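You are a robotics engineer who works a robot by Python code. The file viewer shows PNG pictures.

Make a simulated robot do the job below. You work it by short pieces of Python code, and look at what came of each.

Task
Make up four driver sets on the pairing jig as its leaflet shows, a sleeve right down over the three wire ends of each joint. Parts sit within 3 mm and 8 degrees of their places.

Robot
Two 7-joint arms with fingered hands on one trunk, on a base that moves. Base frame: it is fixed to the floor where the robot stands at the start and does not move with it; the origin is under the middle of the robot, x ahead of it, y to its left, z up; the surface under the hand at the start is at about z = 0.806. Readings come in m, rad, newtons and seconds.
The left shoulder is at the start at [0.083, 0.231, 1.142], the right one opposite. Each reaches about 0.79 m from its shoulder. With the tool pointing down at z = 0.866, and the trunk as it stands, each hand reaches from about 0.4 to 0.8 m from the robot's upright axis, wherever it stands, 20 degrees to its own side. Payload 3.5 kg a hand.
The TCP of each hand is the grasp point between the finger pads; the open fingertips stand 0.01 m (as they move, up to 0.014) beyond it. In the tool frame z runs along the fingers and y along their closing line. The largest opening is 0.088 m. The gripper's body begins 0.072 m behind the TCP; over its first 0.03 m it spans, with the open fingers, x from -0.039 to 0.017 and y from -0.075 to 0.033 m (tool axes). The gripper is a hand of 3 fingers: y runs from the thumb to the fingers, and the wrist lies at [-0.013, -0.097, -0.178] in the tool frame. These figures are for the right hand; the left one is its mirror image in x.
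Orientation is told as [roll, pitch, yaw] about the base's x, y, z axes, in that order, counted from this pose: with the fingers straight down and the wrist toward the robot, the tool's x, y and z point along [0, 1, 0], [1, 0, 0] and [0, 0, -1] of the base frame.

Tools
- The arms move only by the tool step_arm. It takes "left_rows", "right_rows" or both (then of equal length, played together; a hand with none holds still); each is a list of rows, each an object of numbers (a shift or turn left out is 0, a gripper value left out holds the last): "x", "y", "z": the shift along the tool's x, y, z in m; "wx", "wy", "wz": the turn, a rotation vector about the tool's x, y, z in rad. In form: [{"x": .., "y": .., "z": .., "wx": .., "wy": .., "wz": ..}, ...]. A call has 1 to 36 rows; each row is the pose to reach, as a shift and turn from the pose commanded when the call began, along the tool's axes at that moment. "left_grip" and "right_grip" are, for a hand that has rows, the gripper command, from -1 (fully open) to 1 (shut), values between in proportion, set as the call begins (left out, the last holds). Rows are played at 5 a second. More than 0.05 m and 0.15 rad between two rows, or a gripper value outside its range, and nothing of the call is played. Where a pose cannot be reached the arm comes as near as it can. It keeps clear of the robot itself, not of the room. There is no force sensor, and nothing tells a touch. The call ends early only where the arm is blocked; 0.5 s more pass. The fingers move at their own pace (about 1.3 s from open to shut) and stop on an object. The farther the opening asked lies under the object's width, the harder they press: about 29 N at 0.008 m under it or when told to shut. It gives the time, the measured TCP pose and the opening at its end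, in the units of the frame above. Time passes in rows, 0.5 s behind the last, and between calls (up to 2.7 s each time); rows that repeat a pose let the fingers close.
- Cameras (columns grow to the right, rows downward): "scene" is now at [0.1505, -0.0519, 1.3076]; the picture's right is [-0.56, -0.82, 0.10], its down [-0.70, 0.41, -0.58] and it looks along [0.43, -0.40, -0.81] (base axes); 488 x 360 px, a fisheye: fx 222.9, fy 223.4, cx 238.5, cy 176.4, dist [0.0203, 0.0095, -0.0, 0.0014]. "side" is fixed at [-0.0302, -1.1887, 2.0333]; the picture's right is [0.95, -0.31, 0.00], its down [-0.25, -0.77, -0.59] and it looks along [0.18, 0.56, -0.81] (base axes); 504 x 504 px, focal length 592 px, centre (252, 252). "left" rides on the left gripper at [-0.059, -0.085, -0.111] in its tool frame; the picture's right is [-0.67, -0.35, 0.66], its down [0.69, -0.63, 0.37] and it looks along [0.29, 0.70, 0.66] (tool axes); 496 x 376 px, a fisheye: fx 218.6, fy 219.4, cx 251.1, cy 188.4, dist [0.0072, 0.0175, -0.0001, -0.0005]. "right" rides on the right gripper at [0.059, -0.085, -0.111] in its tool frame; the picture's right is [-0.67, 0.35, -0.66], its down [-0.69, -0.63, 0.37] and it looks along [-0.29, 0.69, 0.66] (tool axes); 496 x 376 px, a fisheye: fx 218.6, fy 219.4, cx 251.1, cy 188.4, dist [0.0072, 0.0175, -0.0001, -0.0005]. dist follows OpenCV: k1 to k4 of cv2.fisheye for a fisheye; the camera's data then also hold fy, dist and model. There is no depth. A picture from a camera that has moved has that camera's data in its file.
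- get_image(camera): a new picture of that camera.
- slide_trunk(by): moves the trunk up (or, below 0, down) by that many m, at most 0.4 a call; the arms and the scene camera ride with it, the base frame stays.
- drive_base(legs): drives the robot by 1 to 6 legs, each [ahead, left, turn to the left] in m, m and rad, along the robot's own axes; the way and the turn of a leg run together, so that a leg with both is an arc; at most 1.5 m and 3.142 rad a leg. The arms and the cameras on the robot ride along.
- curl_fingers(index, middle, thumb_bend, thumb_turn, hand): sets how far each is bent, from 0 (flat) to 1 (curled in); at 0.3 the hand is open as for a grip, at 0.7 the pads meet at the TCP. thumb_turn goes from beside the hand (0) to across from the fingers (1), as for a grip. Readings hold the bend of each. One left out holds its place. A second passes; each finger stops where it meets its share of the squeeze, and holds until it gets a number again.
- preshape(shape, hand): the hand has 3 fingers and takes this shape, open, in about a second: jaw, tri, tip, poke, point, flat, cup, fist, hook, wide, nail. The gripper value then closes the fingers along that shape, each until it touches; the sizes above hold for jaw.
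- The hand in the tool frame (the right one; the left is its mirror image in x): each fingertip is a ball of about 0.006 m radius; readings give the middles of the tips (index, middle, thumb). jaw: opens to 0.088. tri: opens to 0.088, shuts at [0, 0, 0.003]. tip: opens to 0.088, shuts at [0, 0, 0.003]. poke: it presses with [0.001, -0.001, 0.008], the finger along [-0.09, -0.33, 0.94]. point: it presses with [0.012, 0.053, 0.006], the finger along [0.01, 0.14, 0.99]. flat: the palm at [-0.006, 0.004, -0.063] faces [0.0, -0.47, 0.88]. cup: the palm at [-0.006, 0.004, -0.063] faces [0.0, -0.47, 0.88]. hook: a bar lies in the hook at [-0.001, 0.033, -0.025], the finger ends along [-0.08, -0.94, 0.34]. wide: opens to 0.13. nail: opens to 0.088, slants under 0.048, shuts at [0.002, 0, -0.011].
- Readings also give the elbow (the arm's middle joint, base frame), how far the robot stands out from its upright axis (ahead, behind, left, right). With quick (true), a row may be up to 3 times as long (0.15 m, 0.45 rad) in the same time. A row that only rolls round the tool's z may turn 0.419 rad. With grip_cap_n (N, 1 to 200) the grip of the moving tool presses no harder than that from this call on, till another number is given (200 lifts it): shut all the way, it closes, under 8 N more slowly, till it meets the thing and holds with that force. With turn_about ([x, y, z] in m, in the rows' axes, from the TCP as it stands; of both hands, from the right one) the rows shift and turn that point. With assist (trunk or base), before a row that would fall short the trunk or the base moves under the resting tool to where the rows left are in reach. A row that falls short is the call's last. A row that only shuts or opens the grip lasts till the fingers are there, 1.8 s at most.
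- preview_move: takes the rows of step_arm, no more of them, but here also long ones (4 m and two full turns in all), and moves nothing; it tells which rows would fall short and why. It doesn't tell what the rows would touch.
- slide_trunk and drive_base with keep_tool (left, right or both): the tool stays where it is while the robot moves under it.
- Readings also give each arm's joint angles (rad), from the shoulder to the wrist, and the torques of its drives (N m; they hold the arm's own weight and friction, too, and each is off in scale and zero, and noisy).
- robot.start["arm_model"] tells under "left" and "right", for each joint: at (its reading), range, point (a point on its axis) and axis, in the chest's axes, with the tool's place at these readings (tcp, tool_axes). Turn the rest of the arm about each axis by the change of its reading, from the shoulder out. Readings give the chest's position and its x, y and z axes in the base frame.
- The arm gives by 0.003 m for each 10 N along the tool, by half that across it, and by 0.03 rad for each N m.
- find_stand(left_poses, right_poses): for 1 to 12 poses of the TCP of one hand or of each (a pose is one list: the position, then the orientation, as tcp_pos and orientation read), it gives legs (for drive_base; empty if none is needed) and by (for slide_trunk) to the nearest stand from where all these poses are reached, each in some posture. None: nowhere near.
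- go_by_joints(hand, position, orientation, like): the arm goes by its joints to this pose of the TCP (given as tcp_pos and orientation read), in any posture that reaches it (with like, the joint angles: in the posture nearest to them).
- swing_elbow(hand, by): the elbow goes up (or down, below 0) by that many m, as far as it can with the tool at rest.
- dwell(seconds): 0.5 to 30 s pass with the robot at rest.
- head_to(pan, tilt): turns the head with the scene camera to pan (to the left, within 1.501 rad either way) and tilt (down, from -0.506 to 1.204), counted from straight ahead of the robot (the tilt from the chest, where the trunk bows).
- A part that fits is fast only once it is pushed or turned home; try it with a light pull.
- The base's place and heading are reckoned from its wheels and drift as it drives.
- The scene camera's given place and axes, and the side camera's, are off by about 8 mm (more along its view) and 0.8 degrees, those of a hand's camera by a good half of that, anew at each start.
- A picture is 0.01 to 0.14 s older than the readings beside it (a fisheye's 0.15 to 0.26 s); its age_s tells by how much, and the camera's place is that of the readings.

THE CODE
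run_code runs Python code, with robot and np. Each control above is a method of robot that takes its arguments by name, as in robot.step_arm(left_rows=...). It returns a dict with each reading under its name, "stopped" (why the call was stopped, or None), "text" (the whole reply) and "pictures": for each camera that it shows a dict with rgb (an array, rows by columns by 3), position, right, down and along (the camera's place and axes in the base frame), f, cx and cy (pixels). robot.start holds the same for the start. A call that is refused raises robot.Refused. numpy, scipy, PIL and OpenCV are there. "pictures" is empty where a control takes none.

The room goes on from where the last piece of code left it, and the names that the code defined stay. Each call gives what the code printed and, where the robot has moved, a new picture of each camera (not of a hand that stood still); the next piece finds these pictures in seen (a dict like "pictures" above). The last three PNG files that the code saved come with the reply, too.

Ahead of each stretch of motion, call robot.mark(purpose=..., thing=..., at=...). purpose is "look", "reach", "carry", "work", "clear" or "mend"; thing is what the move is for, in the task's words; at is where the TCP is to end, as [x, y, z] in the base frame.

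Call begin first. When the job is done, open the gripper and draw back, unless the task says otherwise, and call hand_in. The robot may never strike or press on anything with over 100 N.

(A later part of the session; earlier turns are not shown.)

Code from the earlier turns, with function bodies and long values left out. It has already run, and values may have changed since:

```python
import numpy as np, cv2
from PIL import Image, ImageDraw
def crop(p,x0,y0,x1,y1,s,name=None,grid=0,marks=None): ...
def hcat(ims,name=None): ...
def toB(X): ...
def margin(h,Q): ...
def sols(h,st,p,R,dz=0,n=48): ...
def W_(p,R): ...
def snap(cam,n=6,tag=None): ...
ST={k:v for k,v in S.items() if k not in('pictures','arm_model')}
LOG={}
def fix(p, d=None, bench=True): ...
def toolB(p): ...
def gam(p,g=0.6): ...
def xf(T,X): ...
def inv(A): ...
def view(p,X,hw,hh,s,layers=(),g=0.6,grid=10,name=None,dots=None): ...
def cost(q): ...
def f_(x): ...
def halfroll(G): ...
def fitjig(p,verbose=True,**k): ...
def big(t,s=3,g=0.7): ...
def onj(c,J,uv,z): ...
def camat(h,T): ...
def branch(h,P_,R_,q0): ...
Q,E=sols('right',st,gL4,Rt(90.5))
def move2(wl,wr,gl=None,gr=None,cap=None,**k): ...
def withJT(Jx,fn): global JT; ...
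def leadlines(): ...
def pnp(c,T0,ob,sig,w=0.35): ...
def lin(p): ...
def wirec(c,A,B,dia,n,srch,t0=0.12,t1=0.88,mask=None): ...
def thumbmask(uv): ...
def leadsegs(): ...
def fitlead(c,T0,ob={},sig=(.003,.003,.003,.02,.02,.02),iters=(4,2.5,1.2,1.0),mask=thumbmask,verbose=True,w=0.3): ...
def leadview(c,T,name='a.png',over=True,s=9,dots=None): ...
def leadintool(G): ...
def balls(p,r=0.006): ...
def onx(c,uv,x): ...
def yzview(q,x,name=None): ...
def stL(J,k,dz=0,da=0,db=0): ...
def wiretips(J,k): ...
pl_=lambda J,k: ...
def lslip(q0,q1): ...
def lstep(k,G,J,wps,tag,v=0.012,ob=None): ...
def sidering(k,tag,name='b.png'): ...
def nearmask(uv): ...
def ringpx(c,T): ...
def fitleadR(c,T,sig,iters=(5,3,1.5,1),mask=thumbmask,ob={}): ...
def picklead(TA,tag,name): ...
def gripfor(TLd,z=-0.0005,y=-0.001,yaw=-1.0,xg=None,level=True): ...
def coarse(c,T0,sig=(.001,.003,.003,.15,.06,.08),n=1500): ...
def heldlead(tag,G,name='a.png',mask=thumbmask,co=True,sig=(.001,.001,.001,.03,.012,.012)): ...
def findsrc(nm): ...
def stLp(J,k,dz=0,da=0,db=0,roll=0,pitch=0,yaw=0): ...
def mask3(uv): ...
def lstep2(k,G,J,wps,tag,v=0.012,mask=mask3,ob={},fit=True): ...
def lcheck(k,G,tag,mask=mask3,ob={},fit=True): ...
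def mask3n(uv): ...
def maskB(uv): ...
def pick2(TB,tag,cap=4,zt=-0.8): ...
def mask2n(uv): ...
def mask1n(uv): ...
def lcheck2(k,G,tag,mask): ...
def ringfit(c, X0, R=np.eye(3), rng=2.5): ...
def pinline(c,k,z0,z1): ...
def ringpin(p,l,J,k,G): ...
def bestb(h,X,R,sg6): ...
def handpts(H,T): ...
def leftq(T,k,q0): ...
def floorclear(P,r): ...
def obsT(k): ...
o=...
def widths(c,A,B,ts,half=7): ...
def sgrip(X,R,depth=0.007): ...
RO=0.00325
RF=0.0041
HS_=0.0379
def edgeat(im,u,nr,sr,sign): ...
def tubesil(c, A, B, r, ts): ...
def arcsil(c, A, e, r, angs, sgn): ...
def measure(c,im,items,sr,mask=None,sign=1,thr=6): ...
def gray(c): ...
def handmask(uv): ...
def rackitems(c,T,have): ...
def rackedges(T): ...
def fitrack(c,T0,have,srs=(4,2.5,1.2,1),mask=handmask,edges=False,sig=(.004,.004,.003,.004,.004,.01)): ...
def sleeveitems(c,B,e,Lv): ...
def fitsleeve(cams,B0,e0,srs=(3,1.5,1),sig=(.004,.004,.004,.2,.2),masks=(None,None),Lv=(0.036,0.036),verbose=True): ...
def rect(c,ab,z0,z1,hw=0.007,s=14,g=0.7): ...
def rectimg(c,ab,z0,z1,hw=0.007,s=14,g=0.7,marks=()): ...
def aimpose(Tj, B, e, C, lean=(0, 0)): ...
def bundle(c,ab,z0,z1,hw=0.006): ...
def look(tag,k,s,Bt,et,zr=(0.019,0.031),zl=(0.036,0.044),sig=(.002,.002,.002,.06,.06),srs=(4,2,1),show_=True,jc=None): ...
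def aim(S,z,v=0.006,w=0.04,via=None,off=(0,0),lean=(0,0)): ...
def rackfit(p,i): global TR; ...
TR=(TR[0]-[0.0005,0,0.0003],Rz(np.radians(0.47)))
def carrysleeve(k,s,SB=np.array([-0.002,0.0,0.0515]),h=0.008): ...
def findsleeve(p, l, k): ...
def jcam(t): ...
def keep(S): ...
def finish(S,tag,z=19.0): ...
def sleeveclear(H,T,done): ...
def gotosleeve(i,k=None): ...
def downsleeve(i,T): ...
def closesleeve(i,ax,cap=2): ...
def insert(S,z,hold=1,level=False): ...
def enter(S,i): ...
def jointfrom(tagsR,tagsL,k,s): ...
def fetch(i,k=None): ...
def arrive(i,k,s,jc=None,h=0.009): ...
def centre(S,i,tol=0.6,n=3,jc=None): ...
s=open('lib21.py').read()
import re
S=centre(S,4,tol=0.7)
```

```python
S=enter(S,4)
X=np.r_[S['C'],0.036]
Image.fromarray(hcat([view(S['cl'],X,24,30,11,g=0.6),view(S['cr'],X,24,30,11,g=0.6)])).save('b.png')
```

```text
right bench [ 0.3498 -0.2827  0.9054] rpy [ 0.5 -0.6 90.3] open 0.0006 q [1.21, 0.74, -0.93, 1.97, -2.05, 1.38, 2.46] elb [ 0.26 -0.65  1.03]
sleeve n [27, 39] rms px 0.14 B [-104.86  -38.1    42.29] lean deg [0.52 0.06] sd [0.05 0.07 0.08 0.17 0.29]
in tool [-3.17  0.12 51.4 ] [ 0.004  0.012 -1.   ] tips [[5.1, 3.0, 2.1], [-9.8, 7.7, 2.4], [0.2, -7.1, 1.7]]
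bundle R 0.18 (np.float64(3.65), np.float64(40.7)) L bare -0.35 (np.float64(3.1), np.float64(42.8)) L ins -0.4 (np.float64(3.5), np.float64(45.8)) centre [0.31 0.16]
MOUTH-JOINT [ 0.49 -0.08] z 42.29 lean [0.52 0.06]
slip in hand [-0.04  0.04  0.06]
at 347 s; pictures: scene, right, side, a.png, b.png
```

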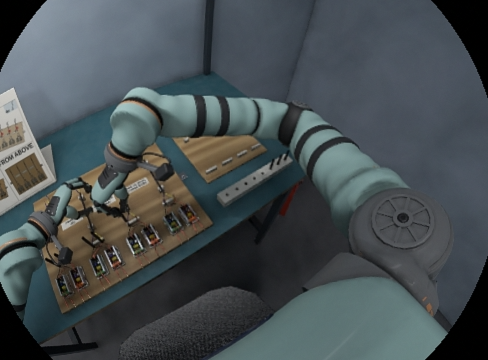

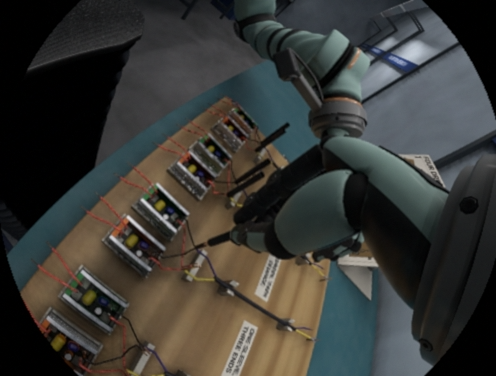

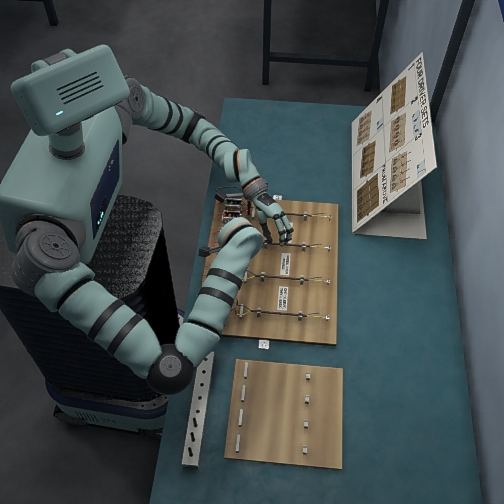

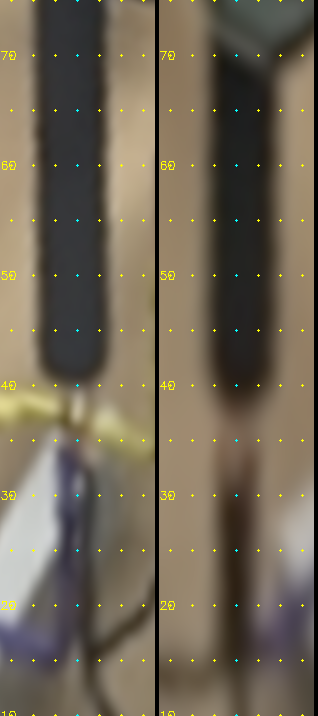

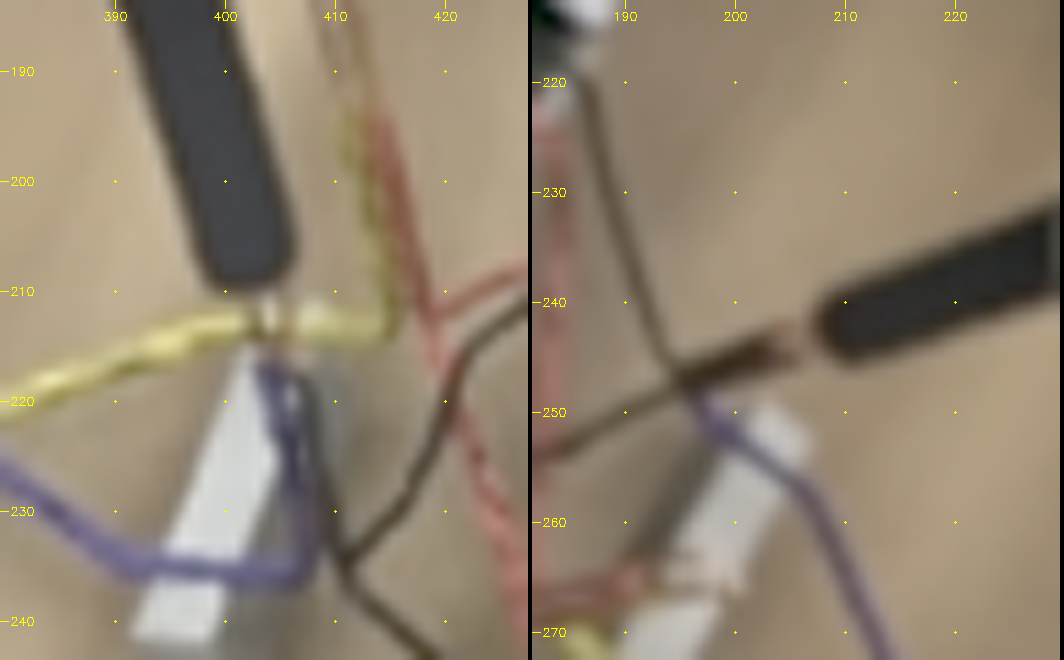

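```python
finish(S,'J4x',18.5)
```

```text
right bench [ 0.3494 -0.2835  0.8824] rpy [ 0.4 -0.7 90.3] open 0.0006 q [1.17, 0.72, -0.96, 1.96, -2.08, 1.34, 2.45] elb [ 0.26 -0.64  1.01]
sleeve n [27, 35] rms px 0.15 B [-105.25  -38.18   19.06] lean deg [0.23 1.07] sd [0.06 0.07 0.13 0.18 0.29]
in tool [-3.3  -0.13 51.03] [ 0.009  0.028 -1.   ] tips [[5.1, 3.0, 2.1], [-9.8, 7.7, 2.4], [0.2, -7.1, 1.7]]
bundle R 0.18 (np.float64(4.55), np.float64(18.1)) L bare 1.5 (np.float64(2.6), np.float64(5.6)) L ins -2.28 (np.float64(2.95), np.float64(7.7)) centre [-0.89 -1.65]
MOUTH-JOINT [ 0.1  -0.16] z 19.06 lean [0.23 1.07]
right bench [ 0.3494 -0.2833  0.8826] rpy [ 0.5 -0.7 90.3] open 0.0122 q [1.17, 0.72, -0.96, 1.96, -2.08, 1.34, 2.45] elb [ 0.26 -0.64  1.01]
[[0.0052, 0.0104, 0.0032], [-0.0098, 0.0131, 0.0035], [-0.0007, -0.0121, 0.0029]]
at 351 s; pictures: scene, right, side, a.png
```

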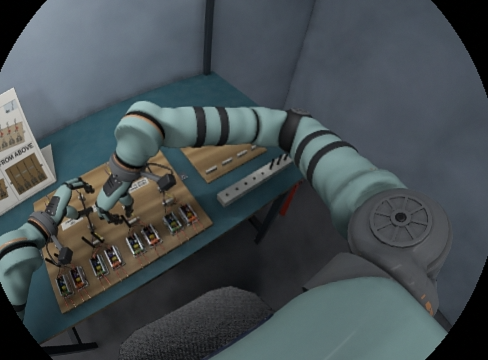

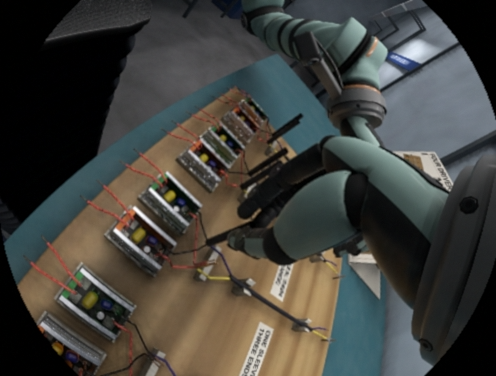

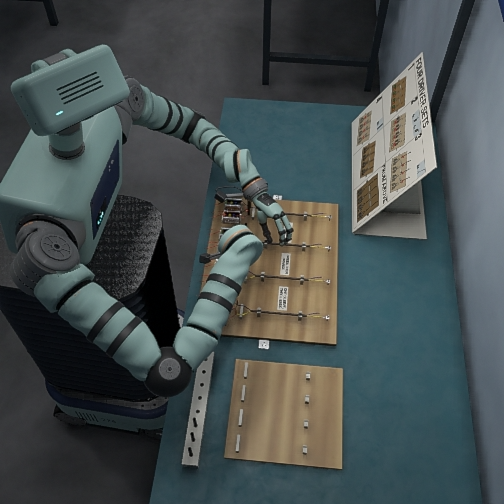

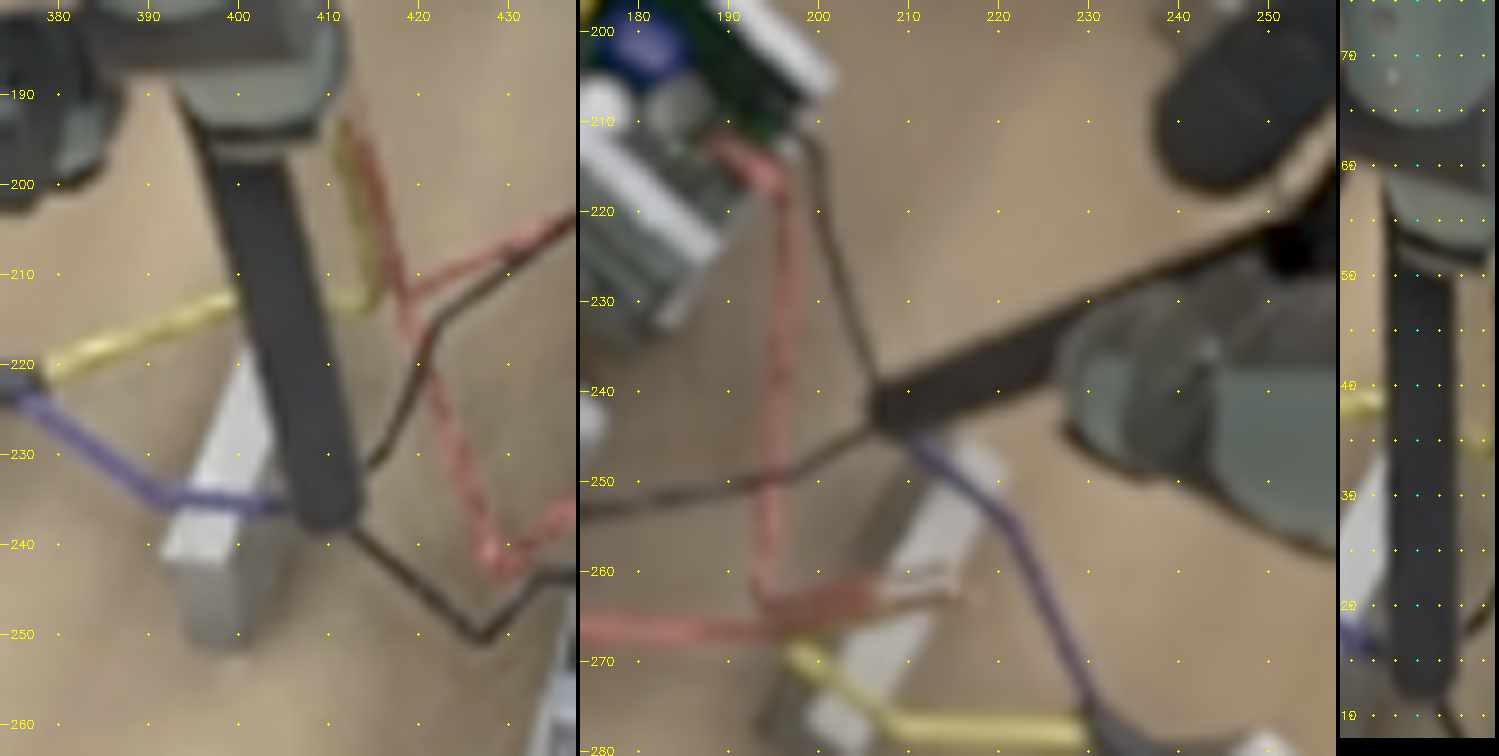

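```python
CJ=jointfrom(['J4d','J4xe','J4xf'],['L3a','J4dl'],3,-1)
for n in ['arcsil','tubesil','measure']:
    ms=[m.start() for m in re.finditer(r'def %s\('%n,s)]
    print(n,len(ms))
findsrc('arcsil'); findsrc('measure'); print(RF,RO,HS_)
```

```text
J4d [[1.2, 2.3, 22.9], [0.47, 4.55, 17.7]] [ 0.736 -0.677]
J4xe [[-0.22, 3.65, 31.4], [-0.13, 4.25, 17.7]] [ 0.731 -0.683]
J4xf [[-0.15, 3.6, 34.5], [0.15, 4.4, 14.8]] [ 0.73  -0.683]
L3a [[-0.18, 3.65, 37.2], [-0.12, 3.95, 46.6]] [-0.933 -0.359]
J4dl [[-0.32, 3.45, 27.9], [0.0, 3.7, 34.1]] [-0.935 -0.354]
centre [0.04 0.32]
arcsil 1
tubesil 1
measure 1
lib21.py def arcsil(c,A,e,r,angs,sgn):
    # rim of the end at A (axis e), the half that lies outward in the picture (sgn: +1 the end e points to)
    sd=np.cross(A-c['position'],e); sd/=np.linalg.norm(sd); w=np.cross(e,sd); d=A-c['position']; d/=np.linalg.norm(d); ep=e-d*(d@e); w=w*np.sign(w@ep)*sgn
    return [(A+r*(np.cos(a)*w+np.sin(a)*sd),np.cos(a)*w+np.sin(a)*sd,-np.sin(a)*w+np.cos(a)*sd) for a in np.radians(angs)]

code238 def arcsil(c,A,e,r,angs,sgn):
    # rim of the end at A (axis e), the half that lies outward in the picture (sgn: +1 the end e points to)
    sd=np.cross(A-c['position'],e); sd/=np.linalg.norm(sd); w=np.cross(e,sd); d=A-c['position']; d/=np.linalg.norm(d); ep=e-d*(d@e); w=w*np.sign(w@ep)*sgn
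    return [(A+r*(np.cos(a)*w+np.sin(a)*sd),np.cos(a)*w+np.sin(a)*sd,-np.sin(a)*w+np.cos(a)*sd) for a in np.radians(angs)]

lib21.py def measure(c,im,items,sr,mask=None,sign=1,thr=6):
    out=[]; H,W=im.shape
    for i,(X,o,t) in enumerate(items):
        u=proj(c,X)
        if not(4<u[0]<W-5 and 4<u[1]<H-4) or np.hypot(u[0]-c['cx'],u[1]-c['cy'])>240 or (mask and mask(u)): continue
        tg=proj(c,X+t*1e-4)-u; tg/=np.linalg.norm(tg); nr=np.array([-tg[1],tg[0]]); nr*=np.sign(nr@(proj(c,X+o*1e-4)-u))
        v,g=edgeat(im,u,nr,sr,sign)
        if v is not None and g>thr: out.append((i,v,nr))
    return out

code238 def measure(c,im,items,sr,mask=None,sign=1,thr=6):
    out=[]; H,W=im.shape
    for i,(X,o,t) in enumerate(items):
        u=proj(c,X)
        if not(4<u[0]<W-5 and 4<u[1]<H-4) or np.hypot(u[0]-c['cx'],u[1]-c['cy'])>240 or (mask and mask(u)): continue
        tg=proj(c,X+t*1e-4)-u; tg/=np.linalg.norm(tg); nr=np.array([-tg[1],tg[0]]); nr*=np.sign(nr@(proj(c,X+o*1e-4)-u))
        v,g=edgeat(im,u,nr,sr,sign)
        if v is not None and g>thr: out.append((i,v,nr))
    return out

0.0041 0.00325 0.0379
at 351 s; pictures: b.png
```

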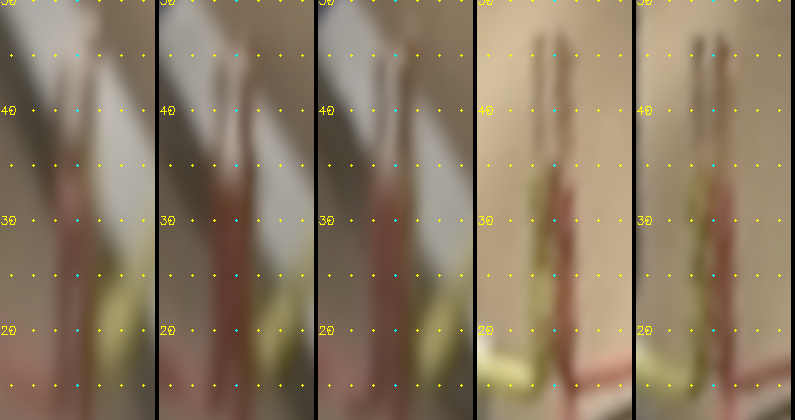

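```python
src='''
def rackitems(c,T,have):
    ez=T[1][:,2]; ex=T[1][:,0]; ey=T[1][:,1]; it=[]
    for i in range(8):
        A=xf(T,(0,-0.03*i,0))
        if i in have:
            B=A+HS_*ez; it+=tubesil(c,A,B,RO,np.linspace(0.22,0.9,6))+arcsil(c,A,ez,RF,[-80,-50,-20,0,20,50,80],-1)+arcsil(c,B,ez,RO,[-50,-25,0,25,50],1)
        elif HOLES and min(have)-4<=i<min(have):
            it+=[(A+RF*(np.cos(a)*ex+np.sin(a)*ey),np.cos(a)*ex+np.sin(a)*ey,-np.sin(a)*ex+np.cos(a)*ey) for a in np.radians(np.arange(0,360,45))]
    return it
'''
exec(src); open('lib21.py','a').write(src)
for tag in ('V4a','V4b'):
    p=LOG[tag]; c=fix(p)
    for HOLES,have in ((False,range(4,8)),(False,[4]),(True,[4]),(True,range(4,8))):
        T,uv=fitrack(c,TR,have); ax=xf(inv(toolB(p)),xf(T,np.array([[0,-0.03*4,0],[0,-0.03*4,HS_]]))); print(tag,HOLES,list(have),(ax*1e3).round(2).tolist())
HOLES=True
```

```text
rack n 90 rms px 0.18 d [-1.46  0.31  0.14 -0.02 -0.49 -0.03] sd [0.1  0.04 0.15]
V4a False [4, 5, 6, 7] [[-0.86, 1.11, 51.84], [-0.7, 1.03, 13.94]]
rack n 18 rms px 0.16 d [-0.3   1.24 -1.97  0.03 -0.    0.  ] sd [0.51 0.36 0.89]
V4a False [4] [[-1.56, 2.42, 53.95], [-1.71, 2.44, 16.05]]
rack n 50 rms px 0.27 d [-0.68  1.04 -1.34  0.19  0.04  0.16] sd [0.29 0.25 0.47]
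V4a True [4] [[-1.29, 2.09, 53.32], [-1.51, 2.01, 15.42]]
rack n 122 rms px 0.23 d [-1.45  0.29  0.05 -0.08 -0.45 -0.04] sd [0.07 0.03 0.1 ]
V4a True [4, 5, 6, 7] [[-0.87, 1.1, 51.93], [-0.73, 1.07, 14.03]]
rack n 79 rms px 0.16 d [-2.13  0.9  -0.63  0.06 -0.45 -0.11] sd [0.11 0.04 0.14]
V4b False [4, 5, 6, 7] [[-1.98, 1.24, 34.04], [-1.8, 1.18, -3.86]]
rack n 12 rms px 0.12 d [-2.22  0.91 -0.42 -0.06 -0.04  0.  ] sd [1.51 1.02 2.57]
V4b False [4] [[-1.89, 1.21, 33.84], [-1.94, 1.33, -4.06]]
rack n 44 rms px 0.27 d [-1.74  1.29 -1.33 -0.02  0.05  0.11] sd [0.36 0.31 0.6 ]
V4b True [4] [[-2.18, 1.75, 34.75], [-2.29, 1.87, -3.15]]
rack n 110 rms px 0.22 d [-2.19  0.86 -0.76 -0.   -0.38 -0.04] sd [0.07 0.03 0.09]
V4b True [4, 5, 6, 7] [[-1.94, 1.18, 34.18], [-1.79, 1.18, -3.72]]
at 351 s; pictures: none, as the robot has not moved
```

```python
p=fetch(5)
```

```text
right bench [ 0.2996 -0.6726  0.8743] rpy [ 0.1 -0.2 67.2] open 0.0172 q [-0.01, 1.76, -0.16, 1.9, -1.1, 1.03, 1.58] elb [ 0.01 -0.8   1.16]
rack n 98 rms px 0.23 d [-2.21  0.75  0.2   0.03 -0.33 -0.  ] sd [0.09 0.05 0.15]
sleeve in tool: foot [ 0.32 -0.3  50.07] top [ 0.57 -0.27 12.17]
right bench [ 0.2967 -0.6758  0.8582] rpy [-0.3 -0.1 66.6] open 0.0172 q [-0.01, 1.73, -0.19, 1.9, -1.12, 1.0, 1.58] elb [ 0.01 -0.8   1.15]
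rack n 91 rms px 0.24 d [-1.53 -3.36 -0.51 -0.04 -0.29 -0.26] sd [0.09 0.05 0.13]
sleeve in tool: foot [-3.1   0.37 34.71] top [-3.09  0.38 -3.19]
off [-1.19 -1.12  0.  ] top z -3.2
right bench [ 0.2981 -0.6751  0.8582] rpy [-0.3 -0.1 66.7] open 0.0 q [-0.01, 1.73, -0.19, 1.89, -1.13, 1.0, 1.58] elb [ 0.   -0.81  1.15]
[[5.7, 6.2, 4.2], [-9.2, 7.5, 3.0], [0.2, -6.5, 3.5]]
at 356 s; pictures: scene, right, side, a.png
```

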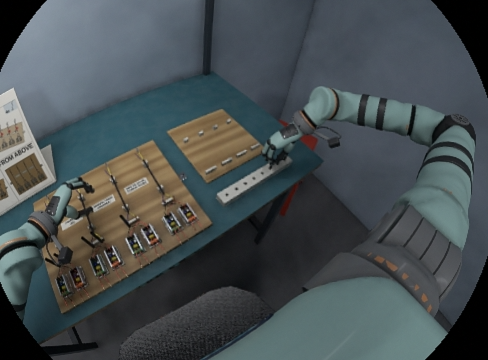

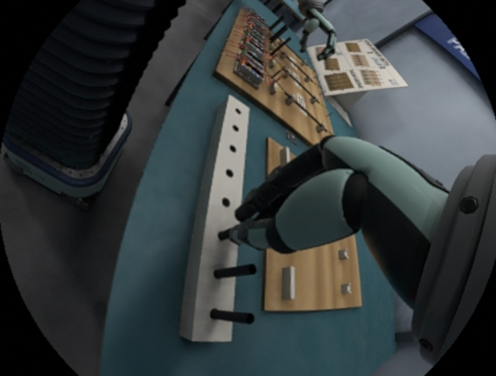

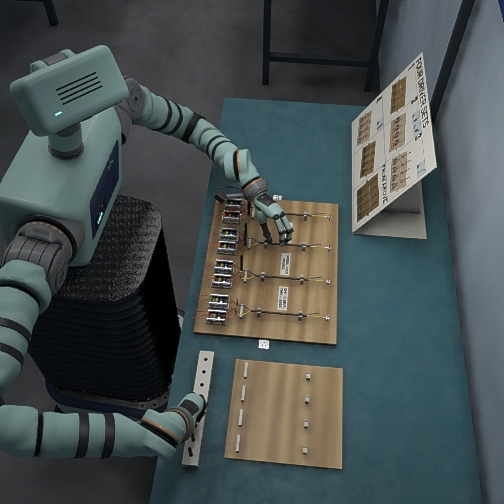

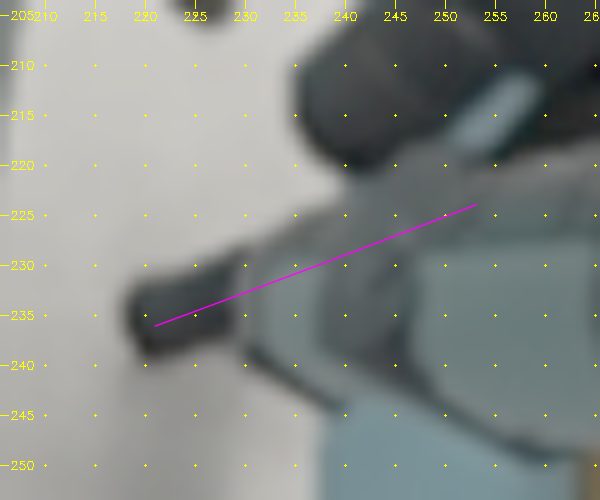

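```python
snap('right',16,'V5c2'); ims=[]
for t in ['V1c','V2c','V3c','V4c','V5c','V5c2']:
    if t in LOG:
        ims.append(crop(gam(LOG[t],0.45),212,200,270,256,4)); print(t,(np.array(LOG[t]['st']['right_fingertips'])*1e3).round(1).tolist(),LOG[t]['st']['right_opening'],LOG[t]['st']['right_bend'])
Image.fromarray(hcat(ims)).save('a.png')
```

```text
V1c [[5.0, 6.5, 3.4], [-9.2, 8.1, 4.4], [-0.1, -6.2, 2.5]] 0.001 [0.7, 0.68, 0.71, 1.0]
V2c [[6.4, 5.2, 4.7], [-9.4, 4.0, 4.1], [-0.5, -9.4, 2.9]] 0.0001 [0.69, 0.7, 0.69, 1.0]
V3c [[5.1, 4.1, 2.7], [-9.2, 5.4, 4.2], [0.0, -8.1, 1.6]] 0.0007 [0.7, 0.7, 0.68, 1.0]
V4c [[4.8, 4.1, 3.4], [-10.4, 5.4, 3.2], [0.1, -7.8, 2.2]] 0.0007 [0.7, 0.7, 0.69, 1.0]
V5c [[5.7, 6.2, 4.2], [-9.2, 7.5, 3.0], [0.2, -6.5, 3.5]] 0.0 [0.68, 0.69, 0.7, 1.0]
V5c2 [[5.7, 6.2, 4.2], [-9.2, 7.5, 3.0], [0.2, -6.5, 3.5]] 0.0 [0.68, 0.69, 0.7, 1.0]
at 356 s; pictures: a.png
```

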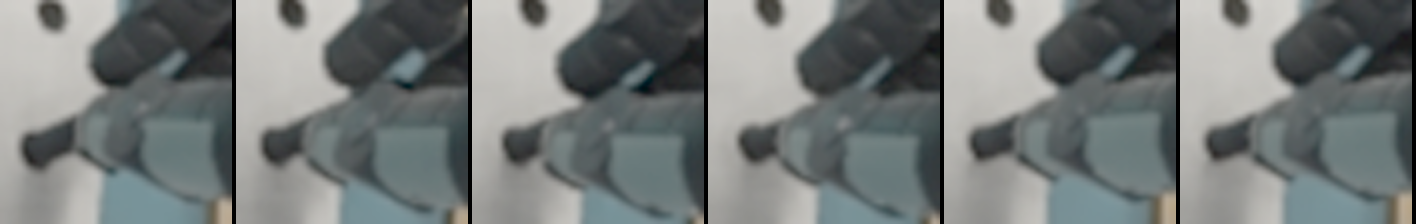

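```python
S=arrive(5,3,-1,CJ)
```

```text
right bench [ 0.3496 -0.3077  0.9172] rpy [-1.4 -5.7 90.9] open 0.0018 q [1.14, 0.84, -0.86, 2.04, -1.95, 1.29, 2.4] elb [ 0.24 -0.68  1.03]
sleeve n [30, 39] rms px 0.13 B [-104.37  -56.7    52.89] lean deg [-2.4  -3.41] sd [0.05 0.07 0.07 0.14 0.27]
in tool [-2.77  0.88 52.49] [ 0.018  0.04  -0.999] tips [[5.3, 8.6, 3.0], [-9.2, 7.5, 3.0], [0.1, -5.1, 2.7]]
bundle R -0.12 (np.float64(4.55), np.float64(13.8)) L bare -0.22 (np.float64(3.35), np.float64(37.9)) L ins -0.2 (np.float64(3.8), np.float64(37.4)) centre [0.1  0.38]
MOUTH-JOINT [1.19 5.06] z 52.89 lean [-2.4  -3.41]
at 360 s; pictures: scene, right, side, a.png
```

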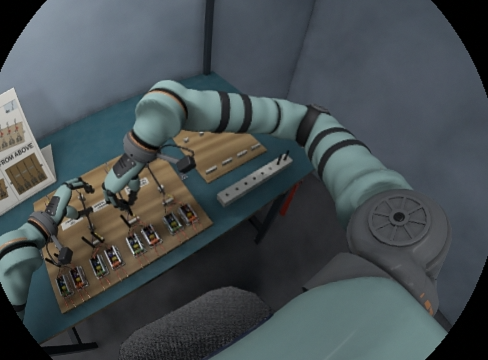

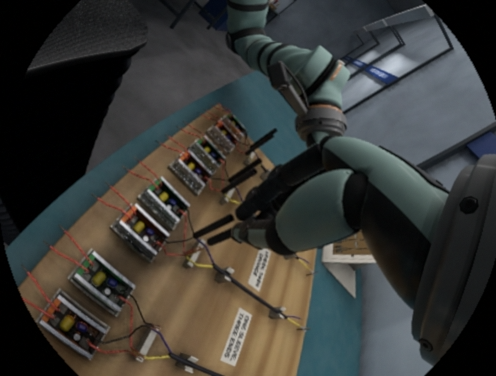

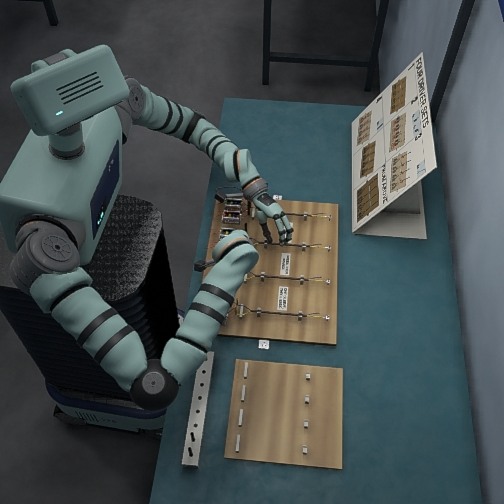

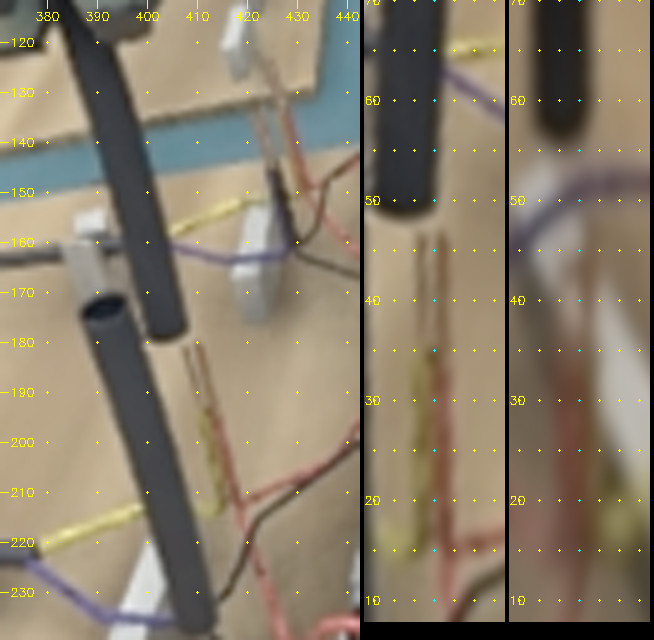

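```python
S=centre(S,5,tol=0.8,jc=CJ)
```

```text
right bench [ 0.3514 -0.3086  0.9139] rpy [ 1.  -2.3 90.8] open 0.0018 q [1.18, 0.83, -0.9, 2.0, -1.94, 1.35, 2.4] elb [ 0.25 -0.67  1.04]
sleeve n [30, 39] rms px 0.14 B [-105.16  -61.64   49.03] lean deg [-0.36 -0.05] sd [0.05 0.08 0.07 0.14 0.27]
in tool [-2.87  0.88 52.31] [ 0.021  0.044 -0.999] tips [[5.3, 8.6, 3.0], [-9.2, 7.5, 3.0], [0.1, -5.1, 2.7]]
bundle R 0.07 (np.float64(4.55), np.float64(16.6)) L bare -0.27 (np.float64(3.25), np.float64(31.3)) L ins -0.15 (np.float64(3.8), np.float64(43.6)) centre [0.21 0.21]
MOUTH-JOINT [0.4  0.11] z 49.03 lean [-0.36 -0.05]
at 361 s; pictures: scene, right, side, a.png
```

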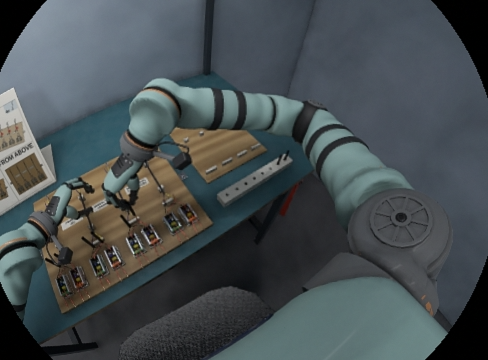

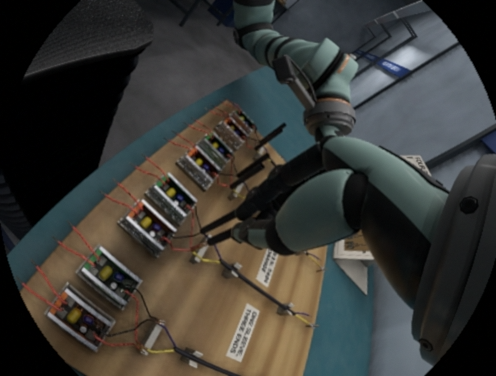

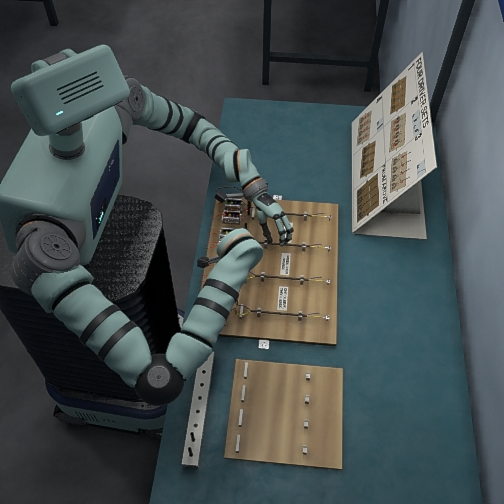

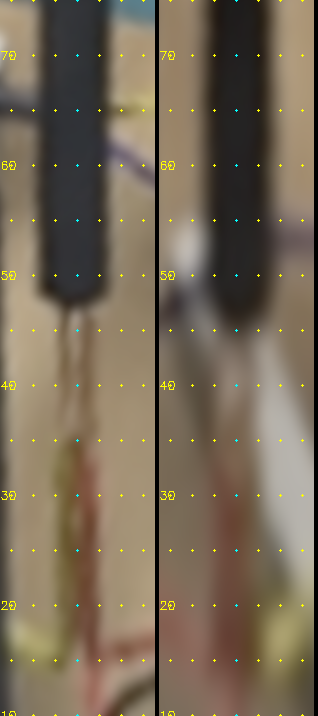

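```python
S=enter(S,5)
X=np.r_[S['C'],0.036]
Image.fromarray(hcat([view(S['cl'],X,24,30,11,g=0.6),view(S['cr'],X,24,30,11,g=0.6)])).save('b.png')
```

```text
right bench [ 0.3497 -0.3094  0.9056] rpy [ 0.9 -2.4 90.8] open 0.0018 q [1.17, 0.83, -0.91, 2.0, -1.96, 1.34, 2.39] elb [ 0.24 -0.67  1.03]
sleeve n [29, 39] rms px 0.15 B [-105.75  -63.18   42.49] lean deg [0.   0.86] sd [0.05 0.08 0.08 0.14 0.27]
in tool [-2.83  0.68 51.86] [ 0.018  0.055 -0.998] tips [[5.3, 8.6, 3.0], [-9.2, 7.5, 3.0], [0.1, -5.1, 2.7]]
bundle R 0.12 (np.float64(4.55), np.float64(15.8)) L bare 0.0 (np.float64(3.2), np.float64(24.0)) L ins -0.17 (np.float64(3.75), np.float64(37.3)) centre [ 0.06 -0.15]
MOUTH-JOINT [-0.2  -1.43] z 42.49 lean [0.   0.86]
slip in hand [ 0.04 -0.2  -0.45]
at 362 s; pictures: scene, right, side, a.png, b.png
```

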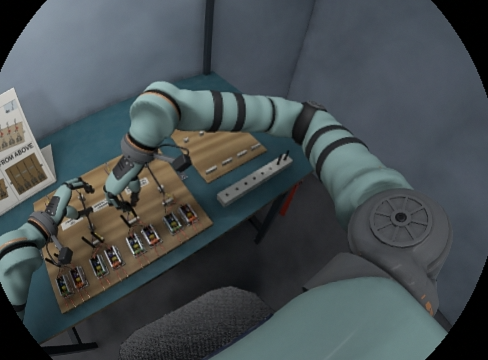

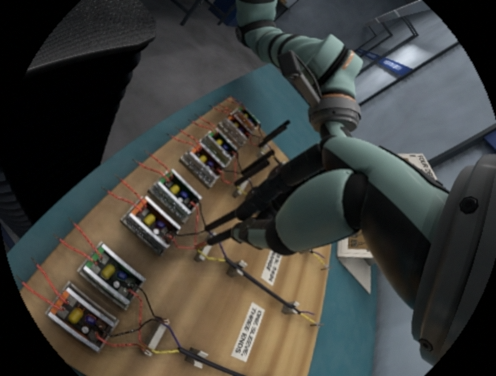

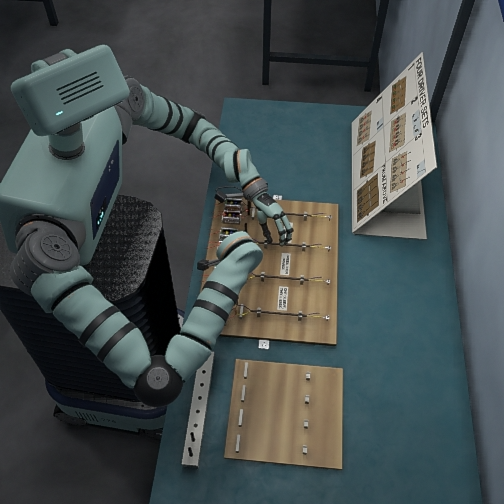

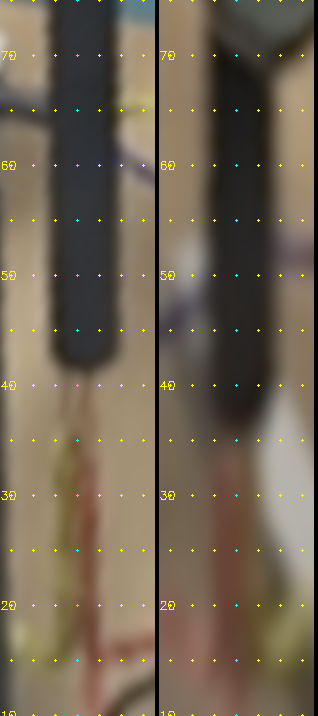

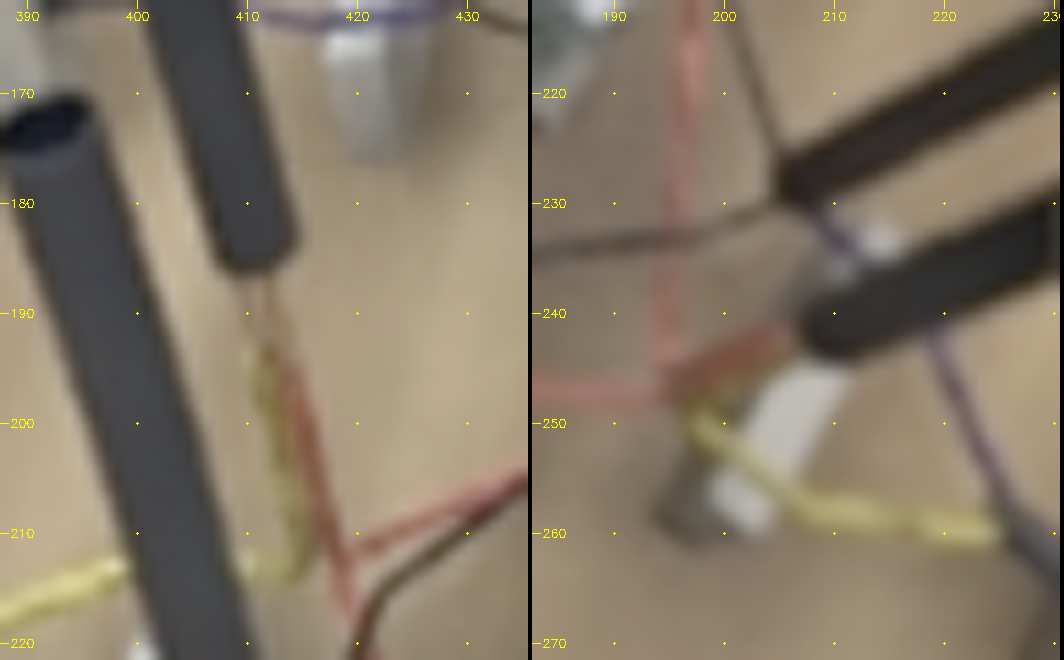

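```python
finish(S,'J5x',19.5)
```

```text
right bench [ 0.3515 -0.3088  0.8838] rpy [ 0.8 -2.3 90.8] open 0.0017 q [1.13, 0.81, -0.93, 1.98, -1.98, 1.31, 2.38] elb [ 0.24 -0.67  1.02]
sleeve n [30, 38] rms px 0.15 B [-105.24  -61.69   20.07] lean deg [-0.02  0.34] sd [0.05 0.07 0.1  0.15 0.27]
in tool [-2.78  0.68 52.1 ] [ 0.019  0.046 -0.999] tips [[5.3, 8.6, 3.0], [-9.2, 7.5, 3.0], [0.1, -5.1, 2.7]]
bundle R 0.07 (np.float64(4.55), np.float64(16.1)) L bare -2.68 (np.float64(2.35), np.float64(18.6)) L ins -2.68 (np.float64(2.35), np.float64(19.0)) centre [1.79 2.82]
MOUTH-JOINT [0.31 0.06] z 20.07 lean [-0.02  0.34]
right bench [ 0.3512 -0.3089  0.8834] rpy [ 0.8 -2.3 90.7] open 0.0113 q [1.13, 0.81, -0.94, 1.98, -1.98, 1.31, 2.38] elb [ 0.24 -0.67  1.02]
[[0.0047, 0.0118, 0.0025], [-0.0089, 0.0122, 0.0024], [-0.0003, -0.012, 0.0029]]
at 367 s; pictures: scene, right, side, a.png
```

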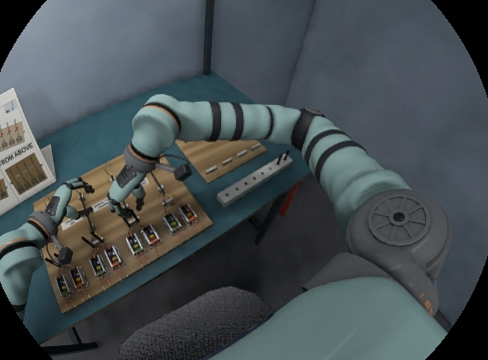

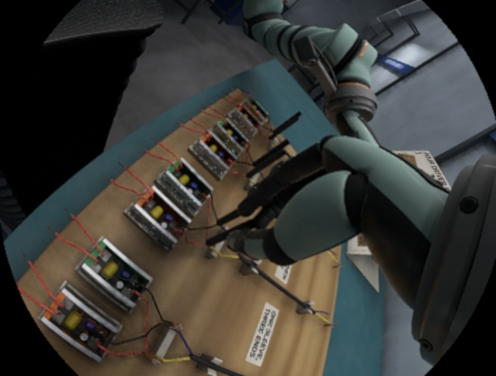

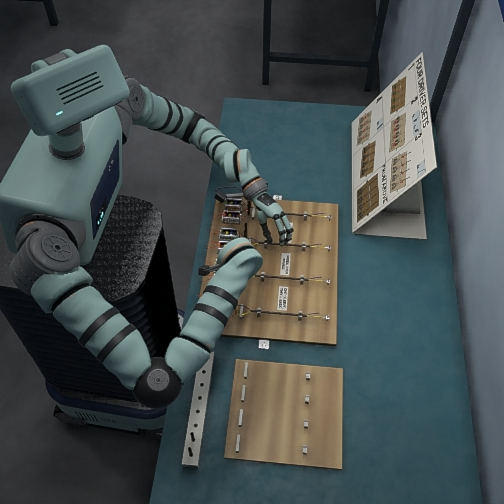

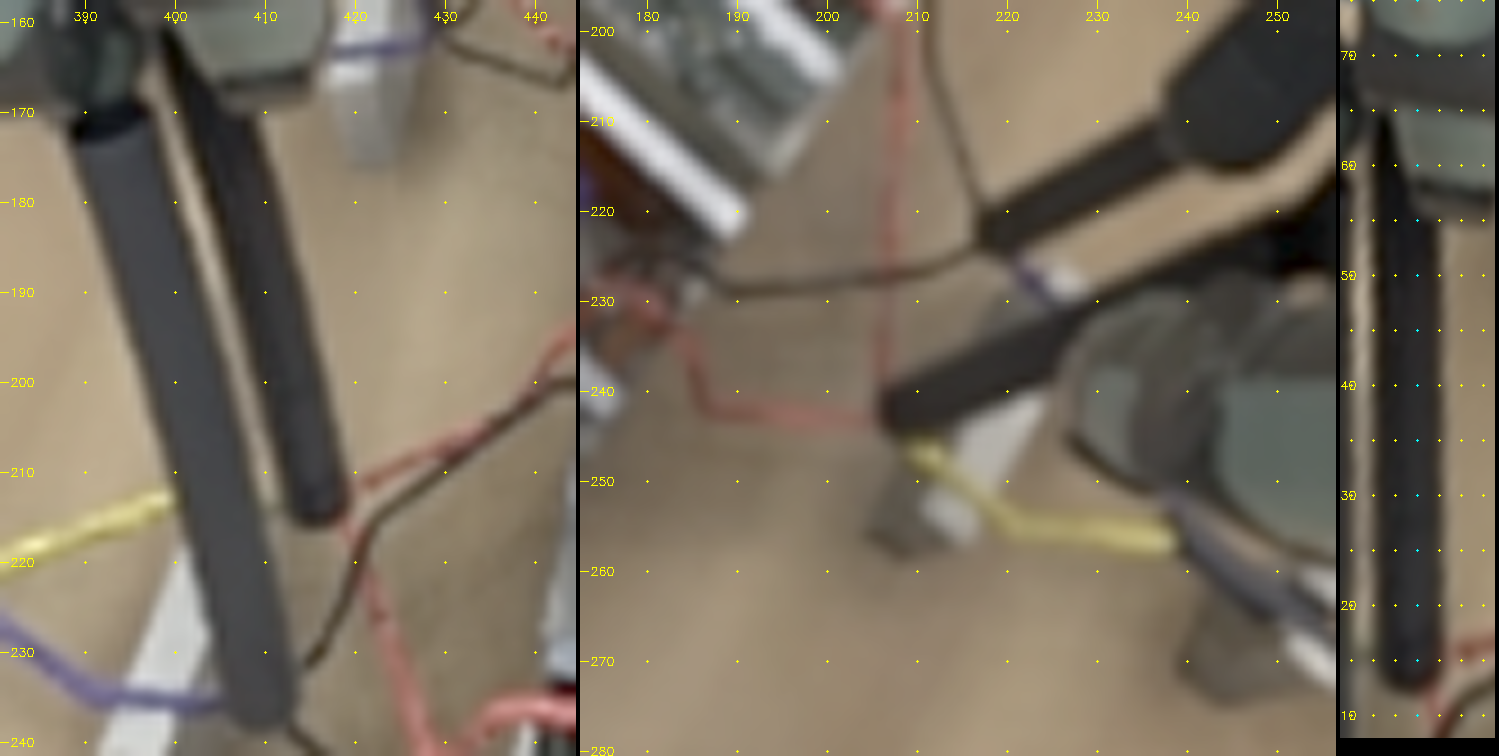

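```python
findsrc('sols'); findsrc('margin')
LT=obsT(4); LT=(LT[0]+[0.006,0,0.010],LT[1])
q0=np.array(ST['left_joint angles']); Pw,Rw=W_(*LT)
Q,E=sols('left',ST,np.array(Pw),Rw)
o=np.argsort(np.linalg.norm(Q-q0,axis=1))[:14]
for i in o: print(Q[i].round(2),toB(E[i]).round(3),round(margin('left',Q[i]),2),round(np.linalg.norm(Q[i]-q0),2))
print([j['range'] for j in robot.start['arm_model']['left']['joints']] if 'joints' in robot.start['arm_model']['left'] else robot.start['arm_model']['left'].keys())
```

```text
code9 def sols(h,st,p,R,dz=0,n=48):
    pc,Rc=chest_local(st,p,R,dz); Q,E=allik(h,pc,Rc,n)
    if not len(Q): return Q,E
    El=E@CR.T+Cp+[0,0,dz]; sg=1 if h=='left' else -1
    ok=(El[:,2]>0.95)&((sg*El[:,1]>0.24)|(El[:,0]>0.25))
    return Q[ok],El[ok]

lib3.py def margin(h,Q):
    r=AMn[h]['rng']; return np.minimum(Q-r[:,0],r[:,1]-Q).min(-1)

code9 def margin(h,Q):
    r=AMn[h]['rng']; return np.minimum(Q-r[:,0],r[:,1]-Q).min(-1)

Traceback (most recent call last):
  File "code289", line 4, in <module>
    Q,E=sols('left',ST,np.array(Pw),Rw)
        ~~~~^^^^^^^^^^^^^^^^^^^^^^^^^^^
  File "code9", line 42, in sols
    pc,Rc=chest_local(st,p,R,dz); Q,E=allik(h,pc,Rc,n)
          ~~~~~~~~~~~^^^^^^^^^^^
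  File "code7", line 10, in chest_local
    u0,v0,hd=st; Rb=Rz(np.radians(hd))
    ^^^^^^^^
ValueError: too many values to unpack (expected 3)
at 367 s; pictures: none, as the robot has not moved
```

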